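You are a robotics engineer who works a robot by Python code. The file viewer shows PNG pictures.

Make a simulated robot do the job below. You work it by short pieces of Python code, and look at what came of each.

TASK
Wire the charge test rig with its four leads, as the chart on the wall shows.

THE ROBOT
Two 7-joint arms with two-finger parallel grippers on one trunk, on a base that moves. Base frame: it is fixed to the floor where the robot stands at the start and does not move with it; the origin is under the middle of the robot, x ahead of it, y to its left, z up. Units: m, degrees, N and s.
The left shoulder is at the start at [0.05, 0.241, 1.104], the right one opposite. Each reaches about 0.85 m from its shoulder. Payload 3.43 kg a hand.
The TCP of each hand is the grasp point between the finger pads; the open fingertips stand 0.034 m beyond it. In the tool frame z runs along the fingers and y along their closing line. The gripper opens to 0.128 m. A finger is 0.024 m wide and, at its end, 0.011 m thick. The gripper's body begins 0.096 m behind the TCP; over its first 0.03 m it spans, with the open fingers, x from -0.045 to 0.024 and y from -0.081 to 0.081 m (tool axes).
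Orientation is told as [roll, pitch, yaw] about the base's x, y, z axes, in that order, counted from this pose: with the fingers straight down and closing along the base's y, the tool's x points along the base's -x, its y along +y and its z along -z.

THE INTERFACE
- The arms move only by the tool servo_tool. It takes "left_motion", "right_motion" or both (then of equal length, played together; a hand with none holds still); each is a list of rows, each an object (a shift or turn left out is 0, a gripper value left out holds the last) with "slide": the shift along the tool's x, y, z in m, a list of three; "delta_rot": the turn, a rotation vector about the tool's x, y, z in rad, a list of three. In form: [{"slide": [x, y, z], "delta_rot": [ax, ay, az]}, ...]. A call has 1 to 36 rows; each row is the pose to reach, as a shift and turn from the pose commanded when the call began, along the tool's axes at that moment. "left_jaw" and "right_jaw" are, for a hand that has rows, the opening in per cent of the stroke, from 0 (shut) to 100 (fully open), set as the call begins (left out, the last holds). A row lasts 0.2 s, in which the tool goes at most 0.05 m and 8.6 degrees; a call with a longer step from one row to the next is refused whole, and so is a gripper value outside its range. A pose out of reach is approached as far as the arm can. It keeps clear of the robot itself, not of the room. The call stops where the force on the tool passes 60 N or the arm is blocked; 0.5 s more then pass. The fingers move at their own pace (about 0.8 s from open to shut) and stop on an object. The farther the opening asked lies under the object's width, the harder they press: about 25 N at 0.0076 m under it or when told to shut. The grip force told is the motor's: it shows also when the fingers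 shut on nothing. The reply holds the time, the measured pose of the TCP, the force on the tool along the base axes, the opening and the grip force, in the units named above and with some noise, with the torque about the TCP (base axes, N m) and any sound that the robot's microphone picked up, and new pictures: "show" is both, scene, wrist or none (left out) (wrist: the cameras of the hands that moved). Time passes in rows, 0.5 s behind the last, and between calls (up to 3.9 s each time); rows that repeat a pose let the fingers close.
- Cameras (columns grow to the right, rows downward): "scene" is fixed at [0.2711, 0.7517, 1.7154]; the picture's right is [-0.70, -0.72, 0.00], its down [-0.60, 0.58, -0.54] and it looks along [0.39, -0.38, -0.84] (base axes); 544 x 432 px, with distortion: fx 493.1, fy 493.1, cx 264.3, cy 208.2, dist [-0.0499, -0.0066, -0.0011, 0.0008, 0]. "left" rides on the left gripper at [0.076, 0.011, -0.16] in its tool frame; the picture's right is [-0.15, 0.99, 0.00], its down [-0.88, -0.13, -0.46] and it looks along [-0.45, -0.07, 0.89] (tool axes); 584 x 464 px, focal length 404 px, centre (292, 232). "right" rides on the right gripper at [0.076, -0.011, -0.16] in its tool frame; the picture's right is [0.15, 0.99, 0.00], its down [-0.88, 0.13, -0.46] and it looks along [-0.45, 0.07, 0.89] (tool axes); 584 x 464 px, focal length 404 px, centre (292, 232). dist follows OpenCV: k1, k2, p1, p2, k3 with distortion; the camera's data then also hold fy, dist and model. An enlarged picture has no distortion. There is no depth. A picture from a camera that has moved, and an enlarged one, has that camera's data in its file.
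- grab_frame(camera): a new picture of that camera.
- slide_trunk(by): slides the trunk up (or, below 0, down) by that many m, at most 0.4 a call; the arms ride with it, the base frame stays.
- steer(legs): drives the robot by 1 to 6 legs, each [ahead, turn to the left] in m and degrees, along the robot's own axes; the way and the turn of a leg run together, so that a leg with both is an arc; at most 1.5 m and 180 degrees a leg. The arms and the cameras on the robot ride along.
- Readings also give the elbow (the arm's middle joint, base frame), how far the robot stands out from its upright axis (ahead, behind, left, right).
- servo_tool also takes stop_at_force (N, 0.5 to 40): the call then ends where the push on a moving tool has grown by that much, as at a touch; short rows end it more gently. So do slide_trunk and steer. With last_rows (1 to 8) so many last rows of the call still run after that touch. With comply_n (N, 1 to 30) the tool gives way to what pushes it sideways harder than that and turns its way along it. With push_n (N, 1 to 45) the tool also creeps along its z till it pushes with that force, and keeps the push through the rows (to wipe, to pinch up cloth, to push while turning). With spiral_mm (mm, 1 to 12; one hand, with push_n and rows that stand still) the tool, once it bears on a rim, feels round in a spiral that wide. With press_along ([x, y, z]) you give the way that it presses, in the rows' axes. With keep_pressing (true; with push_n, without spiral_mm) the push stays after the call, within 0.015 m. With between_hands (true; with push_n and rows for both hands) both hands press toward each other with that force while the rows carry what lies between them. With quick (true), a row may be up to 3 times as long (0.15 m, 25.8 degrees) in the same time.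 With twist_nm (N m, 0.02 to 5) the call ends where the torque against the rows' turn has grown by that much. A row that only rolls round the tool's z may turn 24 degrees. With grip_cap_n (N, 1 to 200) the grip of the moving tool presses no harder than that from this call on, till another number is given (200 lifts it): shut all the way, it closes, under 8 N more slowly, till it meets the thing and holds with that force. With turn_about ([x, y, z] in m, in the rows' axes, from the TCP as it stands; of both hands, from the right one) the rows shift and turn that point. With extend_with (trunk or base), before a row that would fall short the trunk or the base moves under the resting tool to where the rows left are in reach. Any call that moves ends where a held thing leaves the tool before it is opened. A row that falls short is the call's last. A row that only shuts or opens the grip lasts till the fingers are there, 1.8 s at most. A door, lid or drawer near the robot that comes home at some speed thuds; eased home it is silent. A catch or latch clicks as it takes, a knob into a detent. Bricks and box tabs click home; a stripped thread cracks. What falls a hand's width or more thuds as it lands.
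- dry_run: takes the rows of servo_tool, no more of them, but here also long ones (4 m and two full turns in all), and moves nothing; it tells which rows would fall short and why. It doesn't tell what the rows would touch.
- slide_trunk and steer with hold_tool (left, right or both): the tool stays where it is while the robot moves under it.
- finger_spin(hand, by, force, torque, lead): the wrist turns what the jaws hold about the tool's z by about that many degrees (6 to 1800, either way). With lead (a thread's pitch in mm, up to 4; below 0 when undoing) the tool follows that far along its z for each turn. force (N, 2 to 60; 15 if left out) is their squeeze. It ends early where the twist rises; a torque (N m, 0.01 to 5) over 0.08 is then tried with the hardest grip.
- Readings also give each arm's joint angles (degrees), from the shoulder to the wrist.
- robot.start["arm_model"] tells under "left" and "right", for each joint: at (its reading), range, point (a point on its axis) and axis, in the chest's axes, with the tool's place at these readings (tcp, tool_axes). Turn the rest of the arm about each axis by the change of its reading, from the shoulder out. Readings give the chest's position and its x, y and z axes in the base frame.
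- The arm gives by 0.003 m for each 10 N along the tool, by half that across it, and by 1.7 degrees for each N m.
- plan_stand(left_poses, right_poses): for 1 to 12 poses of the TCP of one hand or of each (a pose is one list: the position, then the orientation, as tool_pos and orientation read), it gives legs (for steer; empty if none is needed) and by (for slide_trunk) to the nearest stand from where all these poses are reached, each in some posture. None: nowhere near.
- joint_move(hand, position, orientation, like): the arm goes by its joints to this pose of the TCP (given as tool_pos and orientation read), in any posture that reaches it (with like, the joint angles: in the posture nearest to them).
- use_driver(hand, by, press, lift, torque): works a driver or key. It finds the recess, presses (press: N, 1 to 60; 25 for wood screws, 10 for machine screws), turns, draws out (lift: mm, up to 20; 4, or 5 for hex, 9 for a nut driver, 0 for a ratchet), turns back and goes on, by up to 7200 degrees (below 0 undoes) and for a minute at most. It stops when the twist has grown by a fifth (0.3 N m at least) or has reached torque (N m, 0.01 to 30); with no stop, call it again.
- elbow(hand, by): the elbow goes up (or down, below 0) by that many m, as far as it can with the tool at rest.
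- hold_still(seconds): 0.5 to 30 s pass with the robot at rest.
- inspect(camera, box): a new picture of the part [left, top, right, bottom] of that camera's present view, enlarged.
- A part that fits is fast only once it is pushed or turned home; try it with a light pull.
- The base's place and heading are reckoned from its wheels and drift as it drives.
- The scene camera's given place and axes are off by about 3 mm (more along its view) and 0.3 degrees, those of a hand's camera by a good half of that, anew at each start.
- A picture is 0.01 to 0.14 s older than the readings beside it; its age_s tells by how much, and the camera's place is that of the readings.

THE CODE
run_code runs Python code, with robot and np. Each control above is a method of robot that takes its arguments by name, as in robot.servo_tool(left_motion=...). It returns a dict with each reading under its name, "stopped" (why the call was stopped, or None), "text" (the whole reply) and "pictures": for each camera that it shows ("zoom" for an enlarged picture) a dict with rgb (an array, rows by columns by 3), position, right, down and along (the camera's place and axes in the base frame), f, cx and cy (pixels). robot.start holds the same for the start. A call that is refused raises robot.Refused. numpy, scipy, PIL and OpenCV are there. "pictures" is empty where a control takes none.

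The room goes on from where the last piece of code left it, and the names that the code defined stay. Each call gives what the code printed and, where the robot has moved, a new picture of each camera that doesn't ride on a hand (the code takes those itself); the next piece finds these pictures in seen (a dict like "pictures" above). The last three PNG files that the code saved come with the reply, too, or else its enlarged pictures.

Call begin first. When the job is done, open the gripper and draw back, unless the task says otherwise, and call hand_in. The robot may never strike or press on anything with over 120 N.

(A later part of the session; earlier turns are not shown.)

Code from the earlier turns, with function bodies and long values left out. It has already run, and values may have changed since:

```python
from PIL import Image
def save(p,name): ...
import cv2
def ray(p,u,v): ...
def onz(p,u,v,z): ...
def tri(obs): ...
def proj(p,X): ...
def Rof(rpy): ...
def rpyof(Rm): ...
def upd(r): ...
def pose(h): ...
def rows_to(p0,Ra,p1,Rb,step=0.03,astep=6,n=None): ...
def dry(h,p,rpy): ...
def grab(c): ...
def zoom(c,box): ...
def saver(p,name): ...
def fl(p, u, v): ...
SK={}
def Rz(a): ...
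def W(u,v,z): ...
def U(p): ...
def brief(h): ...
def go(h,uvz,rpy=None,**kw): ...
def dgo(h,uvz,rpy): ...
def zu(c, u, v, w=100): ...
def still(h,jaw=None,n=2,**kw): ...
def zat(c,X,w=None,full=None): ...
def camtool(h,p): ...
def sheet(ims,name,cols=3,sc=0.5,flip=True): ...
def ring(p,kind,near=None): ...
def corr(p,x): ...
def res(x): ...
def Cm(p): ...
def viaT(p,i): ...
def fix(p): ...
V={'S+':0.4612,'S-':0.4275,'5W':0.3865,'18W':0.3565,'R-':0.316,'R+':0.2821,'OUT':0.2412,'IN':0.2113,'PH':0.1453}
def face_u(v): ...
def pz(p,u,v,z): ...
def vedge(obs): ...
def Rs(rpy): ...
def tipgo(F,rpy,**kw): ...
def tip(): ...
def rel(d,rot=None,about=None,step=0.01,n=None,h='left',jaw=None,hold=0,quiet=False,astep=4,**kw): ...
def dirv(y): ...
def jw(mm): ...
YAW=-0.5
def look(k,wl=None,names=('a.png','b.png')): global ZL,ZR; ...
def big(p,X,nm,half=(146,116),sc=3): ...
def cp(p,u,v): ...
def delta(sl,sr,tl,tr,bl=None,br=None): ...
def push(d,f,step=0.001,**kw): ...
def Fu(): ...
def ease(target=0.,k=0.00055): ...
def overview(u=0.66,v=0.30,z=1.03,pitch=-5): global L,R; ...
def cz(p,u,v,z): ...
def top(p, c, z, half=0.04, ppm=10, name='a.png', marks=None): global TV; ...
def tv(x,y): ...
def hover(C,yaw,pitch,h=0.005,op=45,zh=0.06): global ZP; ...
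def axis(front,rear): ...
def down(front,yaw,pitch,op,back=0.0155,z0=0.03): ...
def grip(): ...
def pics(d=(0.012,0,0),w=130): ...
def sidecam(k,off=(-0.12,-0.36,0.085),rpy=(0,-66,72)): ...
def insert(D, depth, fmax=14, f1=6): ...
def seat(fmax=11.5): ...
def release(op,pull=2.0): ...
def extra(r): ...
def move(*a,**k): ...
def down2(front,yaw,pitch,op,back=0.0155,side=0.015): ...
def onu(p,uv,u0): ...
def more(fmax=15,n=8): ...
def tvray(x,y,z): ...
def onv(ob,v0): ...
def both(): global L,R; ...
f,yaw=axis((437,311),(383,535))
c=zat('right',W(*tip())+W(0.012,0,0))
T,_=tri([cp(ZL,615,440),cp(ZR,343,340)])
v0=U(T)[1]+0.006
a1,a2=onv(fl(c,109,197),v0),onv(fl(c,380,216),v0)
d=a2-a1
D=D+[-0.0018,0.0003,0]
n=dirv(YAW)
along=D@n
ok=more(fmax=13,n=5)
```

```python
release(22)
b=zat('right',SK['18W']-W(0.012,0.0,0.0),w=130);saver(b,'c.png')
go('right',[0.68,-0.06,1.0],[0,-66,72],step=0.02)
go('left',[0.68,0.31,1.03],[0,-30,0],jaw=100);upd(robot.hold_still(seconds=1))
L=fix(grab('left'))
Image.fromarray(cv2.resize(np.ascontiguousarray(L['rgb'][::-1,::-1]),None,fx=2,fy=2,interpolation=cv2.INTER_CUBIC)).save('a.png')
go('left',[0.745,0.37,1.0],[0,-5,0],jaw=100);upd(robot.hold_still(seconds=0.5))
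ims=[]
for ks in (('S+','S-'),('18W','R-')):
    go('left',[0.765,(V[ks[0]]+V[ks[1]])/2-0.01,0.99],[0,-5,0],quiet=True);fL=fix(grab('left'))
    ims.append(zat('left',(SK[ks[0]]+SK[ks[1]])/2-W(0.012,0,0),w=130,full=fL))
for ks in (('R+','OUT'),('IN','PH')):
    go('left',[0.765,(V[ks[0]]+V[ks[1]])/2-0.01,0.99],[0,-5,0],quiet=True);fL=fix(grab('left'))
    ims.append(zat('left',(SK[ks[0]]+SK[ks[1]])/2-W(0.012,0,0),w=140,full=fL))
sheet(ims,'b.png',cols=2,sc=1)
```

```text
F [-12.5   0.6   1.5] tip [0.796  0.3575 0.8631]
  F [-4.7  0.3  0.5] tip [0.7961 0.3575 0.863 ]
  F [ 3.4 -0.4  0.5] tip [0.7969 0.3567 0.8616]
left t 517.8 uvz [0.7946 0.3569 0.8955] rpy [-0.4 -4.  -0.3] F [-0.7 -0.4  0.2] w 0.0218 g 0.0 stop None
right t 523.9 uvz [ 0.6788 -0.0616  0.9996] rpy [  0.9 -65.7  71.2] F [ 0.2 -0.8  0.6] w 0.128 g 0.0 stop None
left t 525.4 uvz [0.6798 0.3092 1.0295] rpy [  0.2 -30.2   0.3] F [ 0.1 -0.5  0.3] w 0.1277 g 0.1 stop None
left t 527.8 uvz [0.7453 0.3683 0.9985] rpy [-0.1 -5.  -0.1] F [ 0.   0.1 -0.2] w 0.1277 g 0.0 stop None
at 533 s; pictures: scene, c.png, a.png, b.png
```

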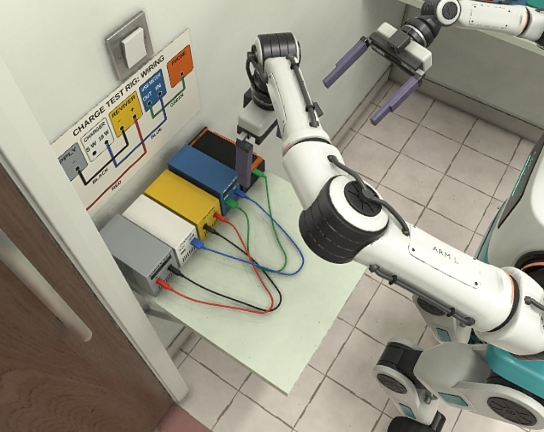

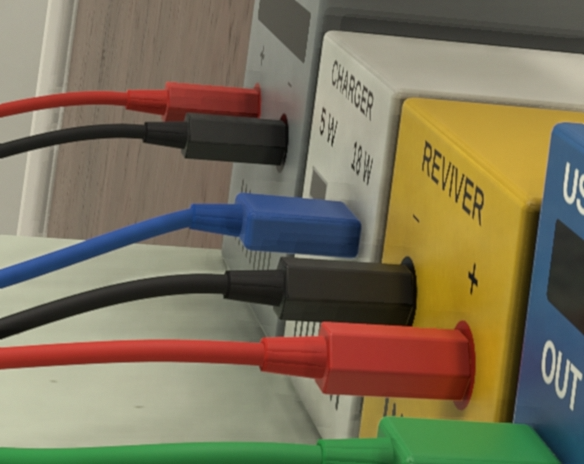

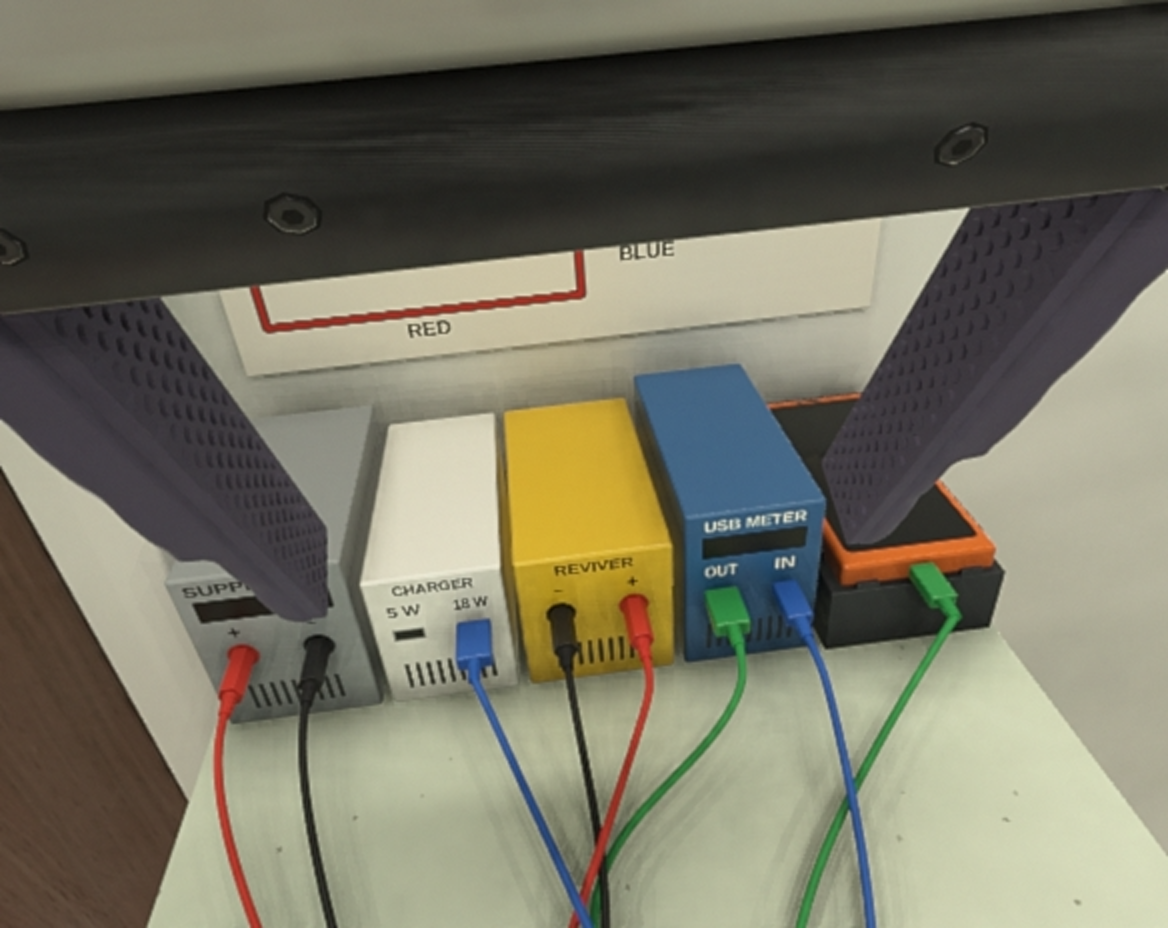

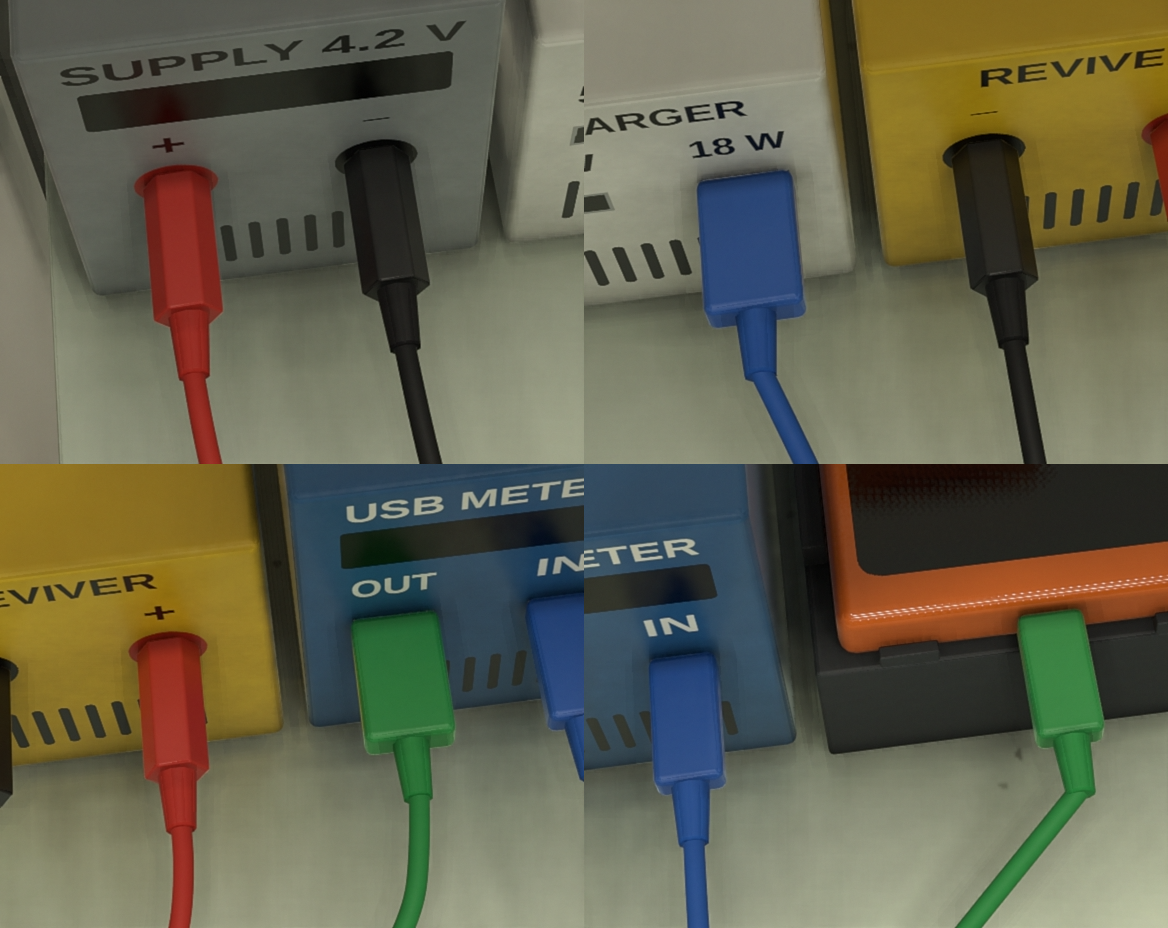

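```python
go('right',[0.58,-0.12,1.06],[0,-60,60],step=0.02)
go('left',[0.53,0.30,1.10],[0,-20,0],jaw=100,step=0.02)
r=upd(robot.hold_still(seconds=5));extra(r);brief('left');brief('right')
L=grab('left');saver(L,'a.png')
S=zoom('scene',[90,110,340,330]);save(S,'b.png')
```

```text
right t 534.4 uvz [ 0.5806 -0.1192  1.0582] rpy [ -0.2 -60.3  60.4] F [-0.1 -0.5 -0.3] w 0.128 g 0.0 stop None
left t 538.0 uvz [0.531  0.296  1.1015] rpy [ -0.1 -19.8  -0.2] F [ 0.5 -0.9 -0.3] w 0.1277 g 0.1 stop None
left t 543.0 uvz [0.531  0.296  1.1013] rpy [  0.  -19.7  -0.1] F [ 0.3 -0.5  0.3] w 0.1277 g 0.1 stop None
right t 543.0 uvz [ 0.5801 -0.1194  1.0585] rpy [ -0.2 -60.3  60.4] F [ 1.1 -0.4  0.4] w 0.128 g 0.0 stop None
at 543 s; pictures: scene, a.png, b.png
```

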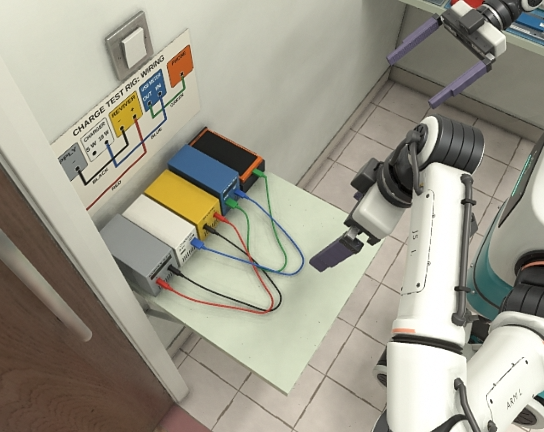

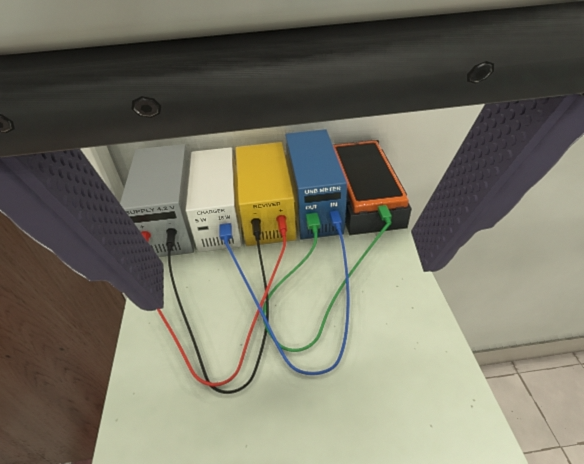

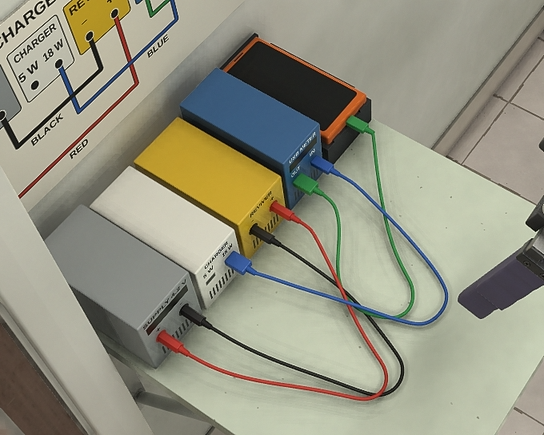

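Request:
hand_in()

```text
Handed in.
```

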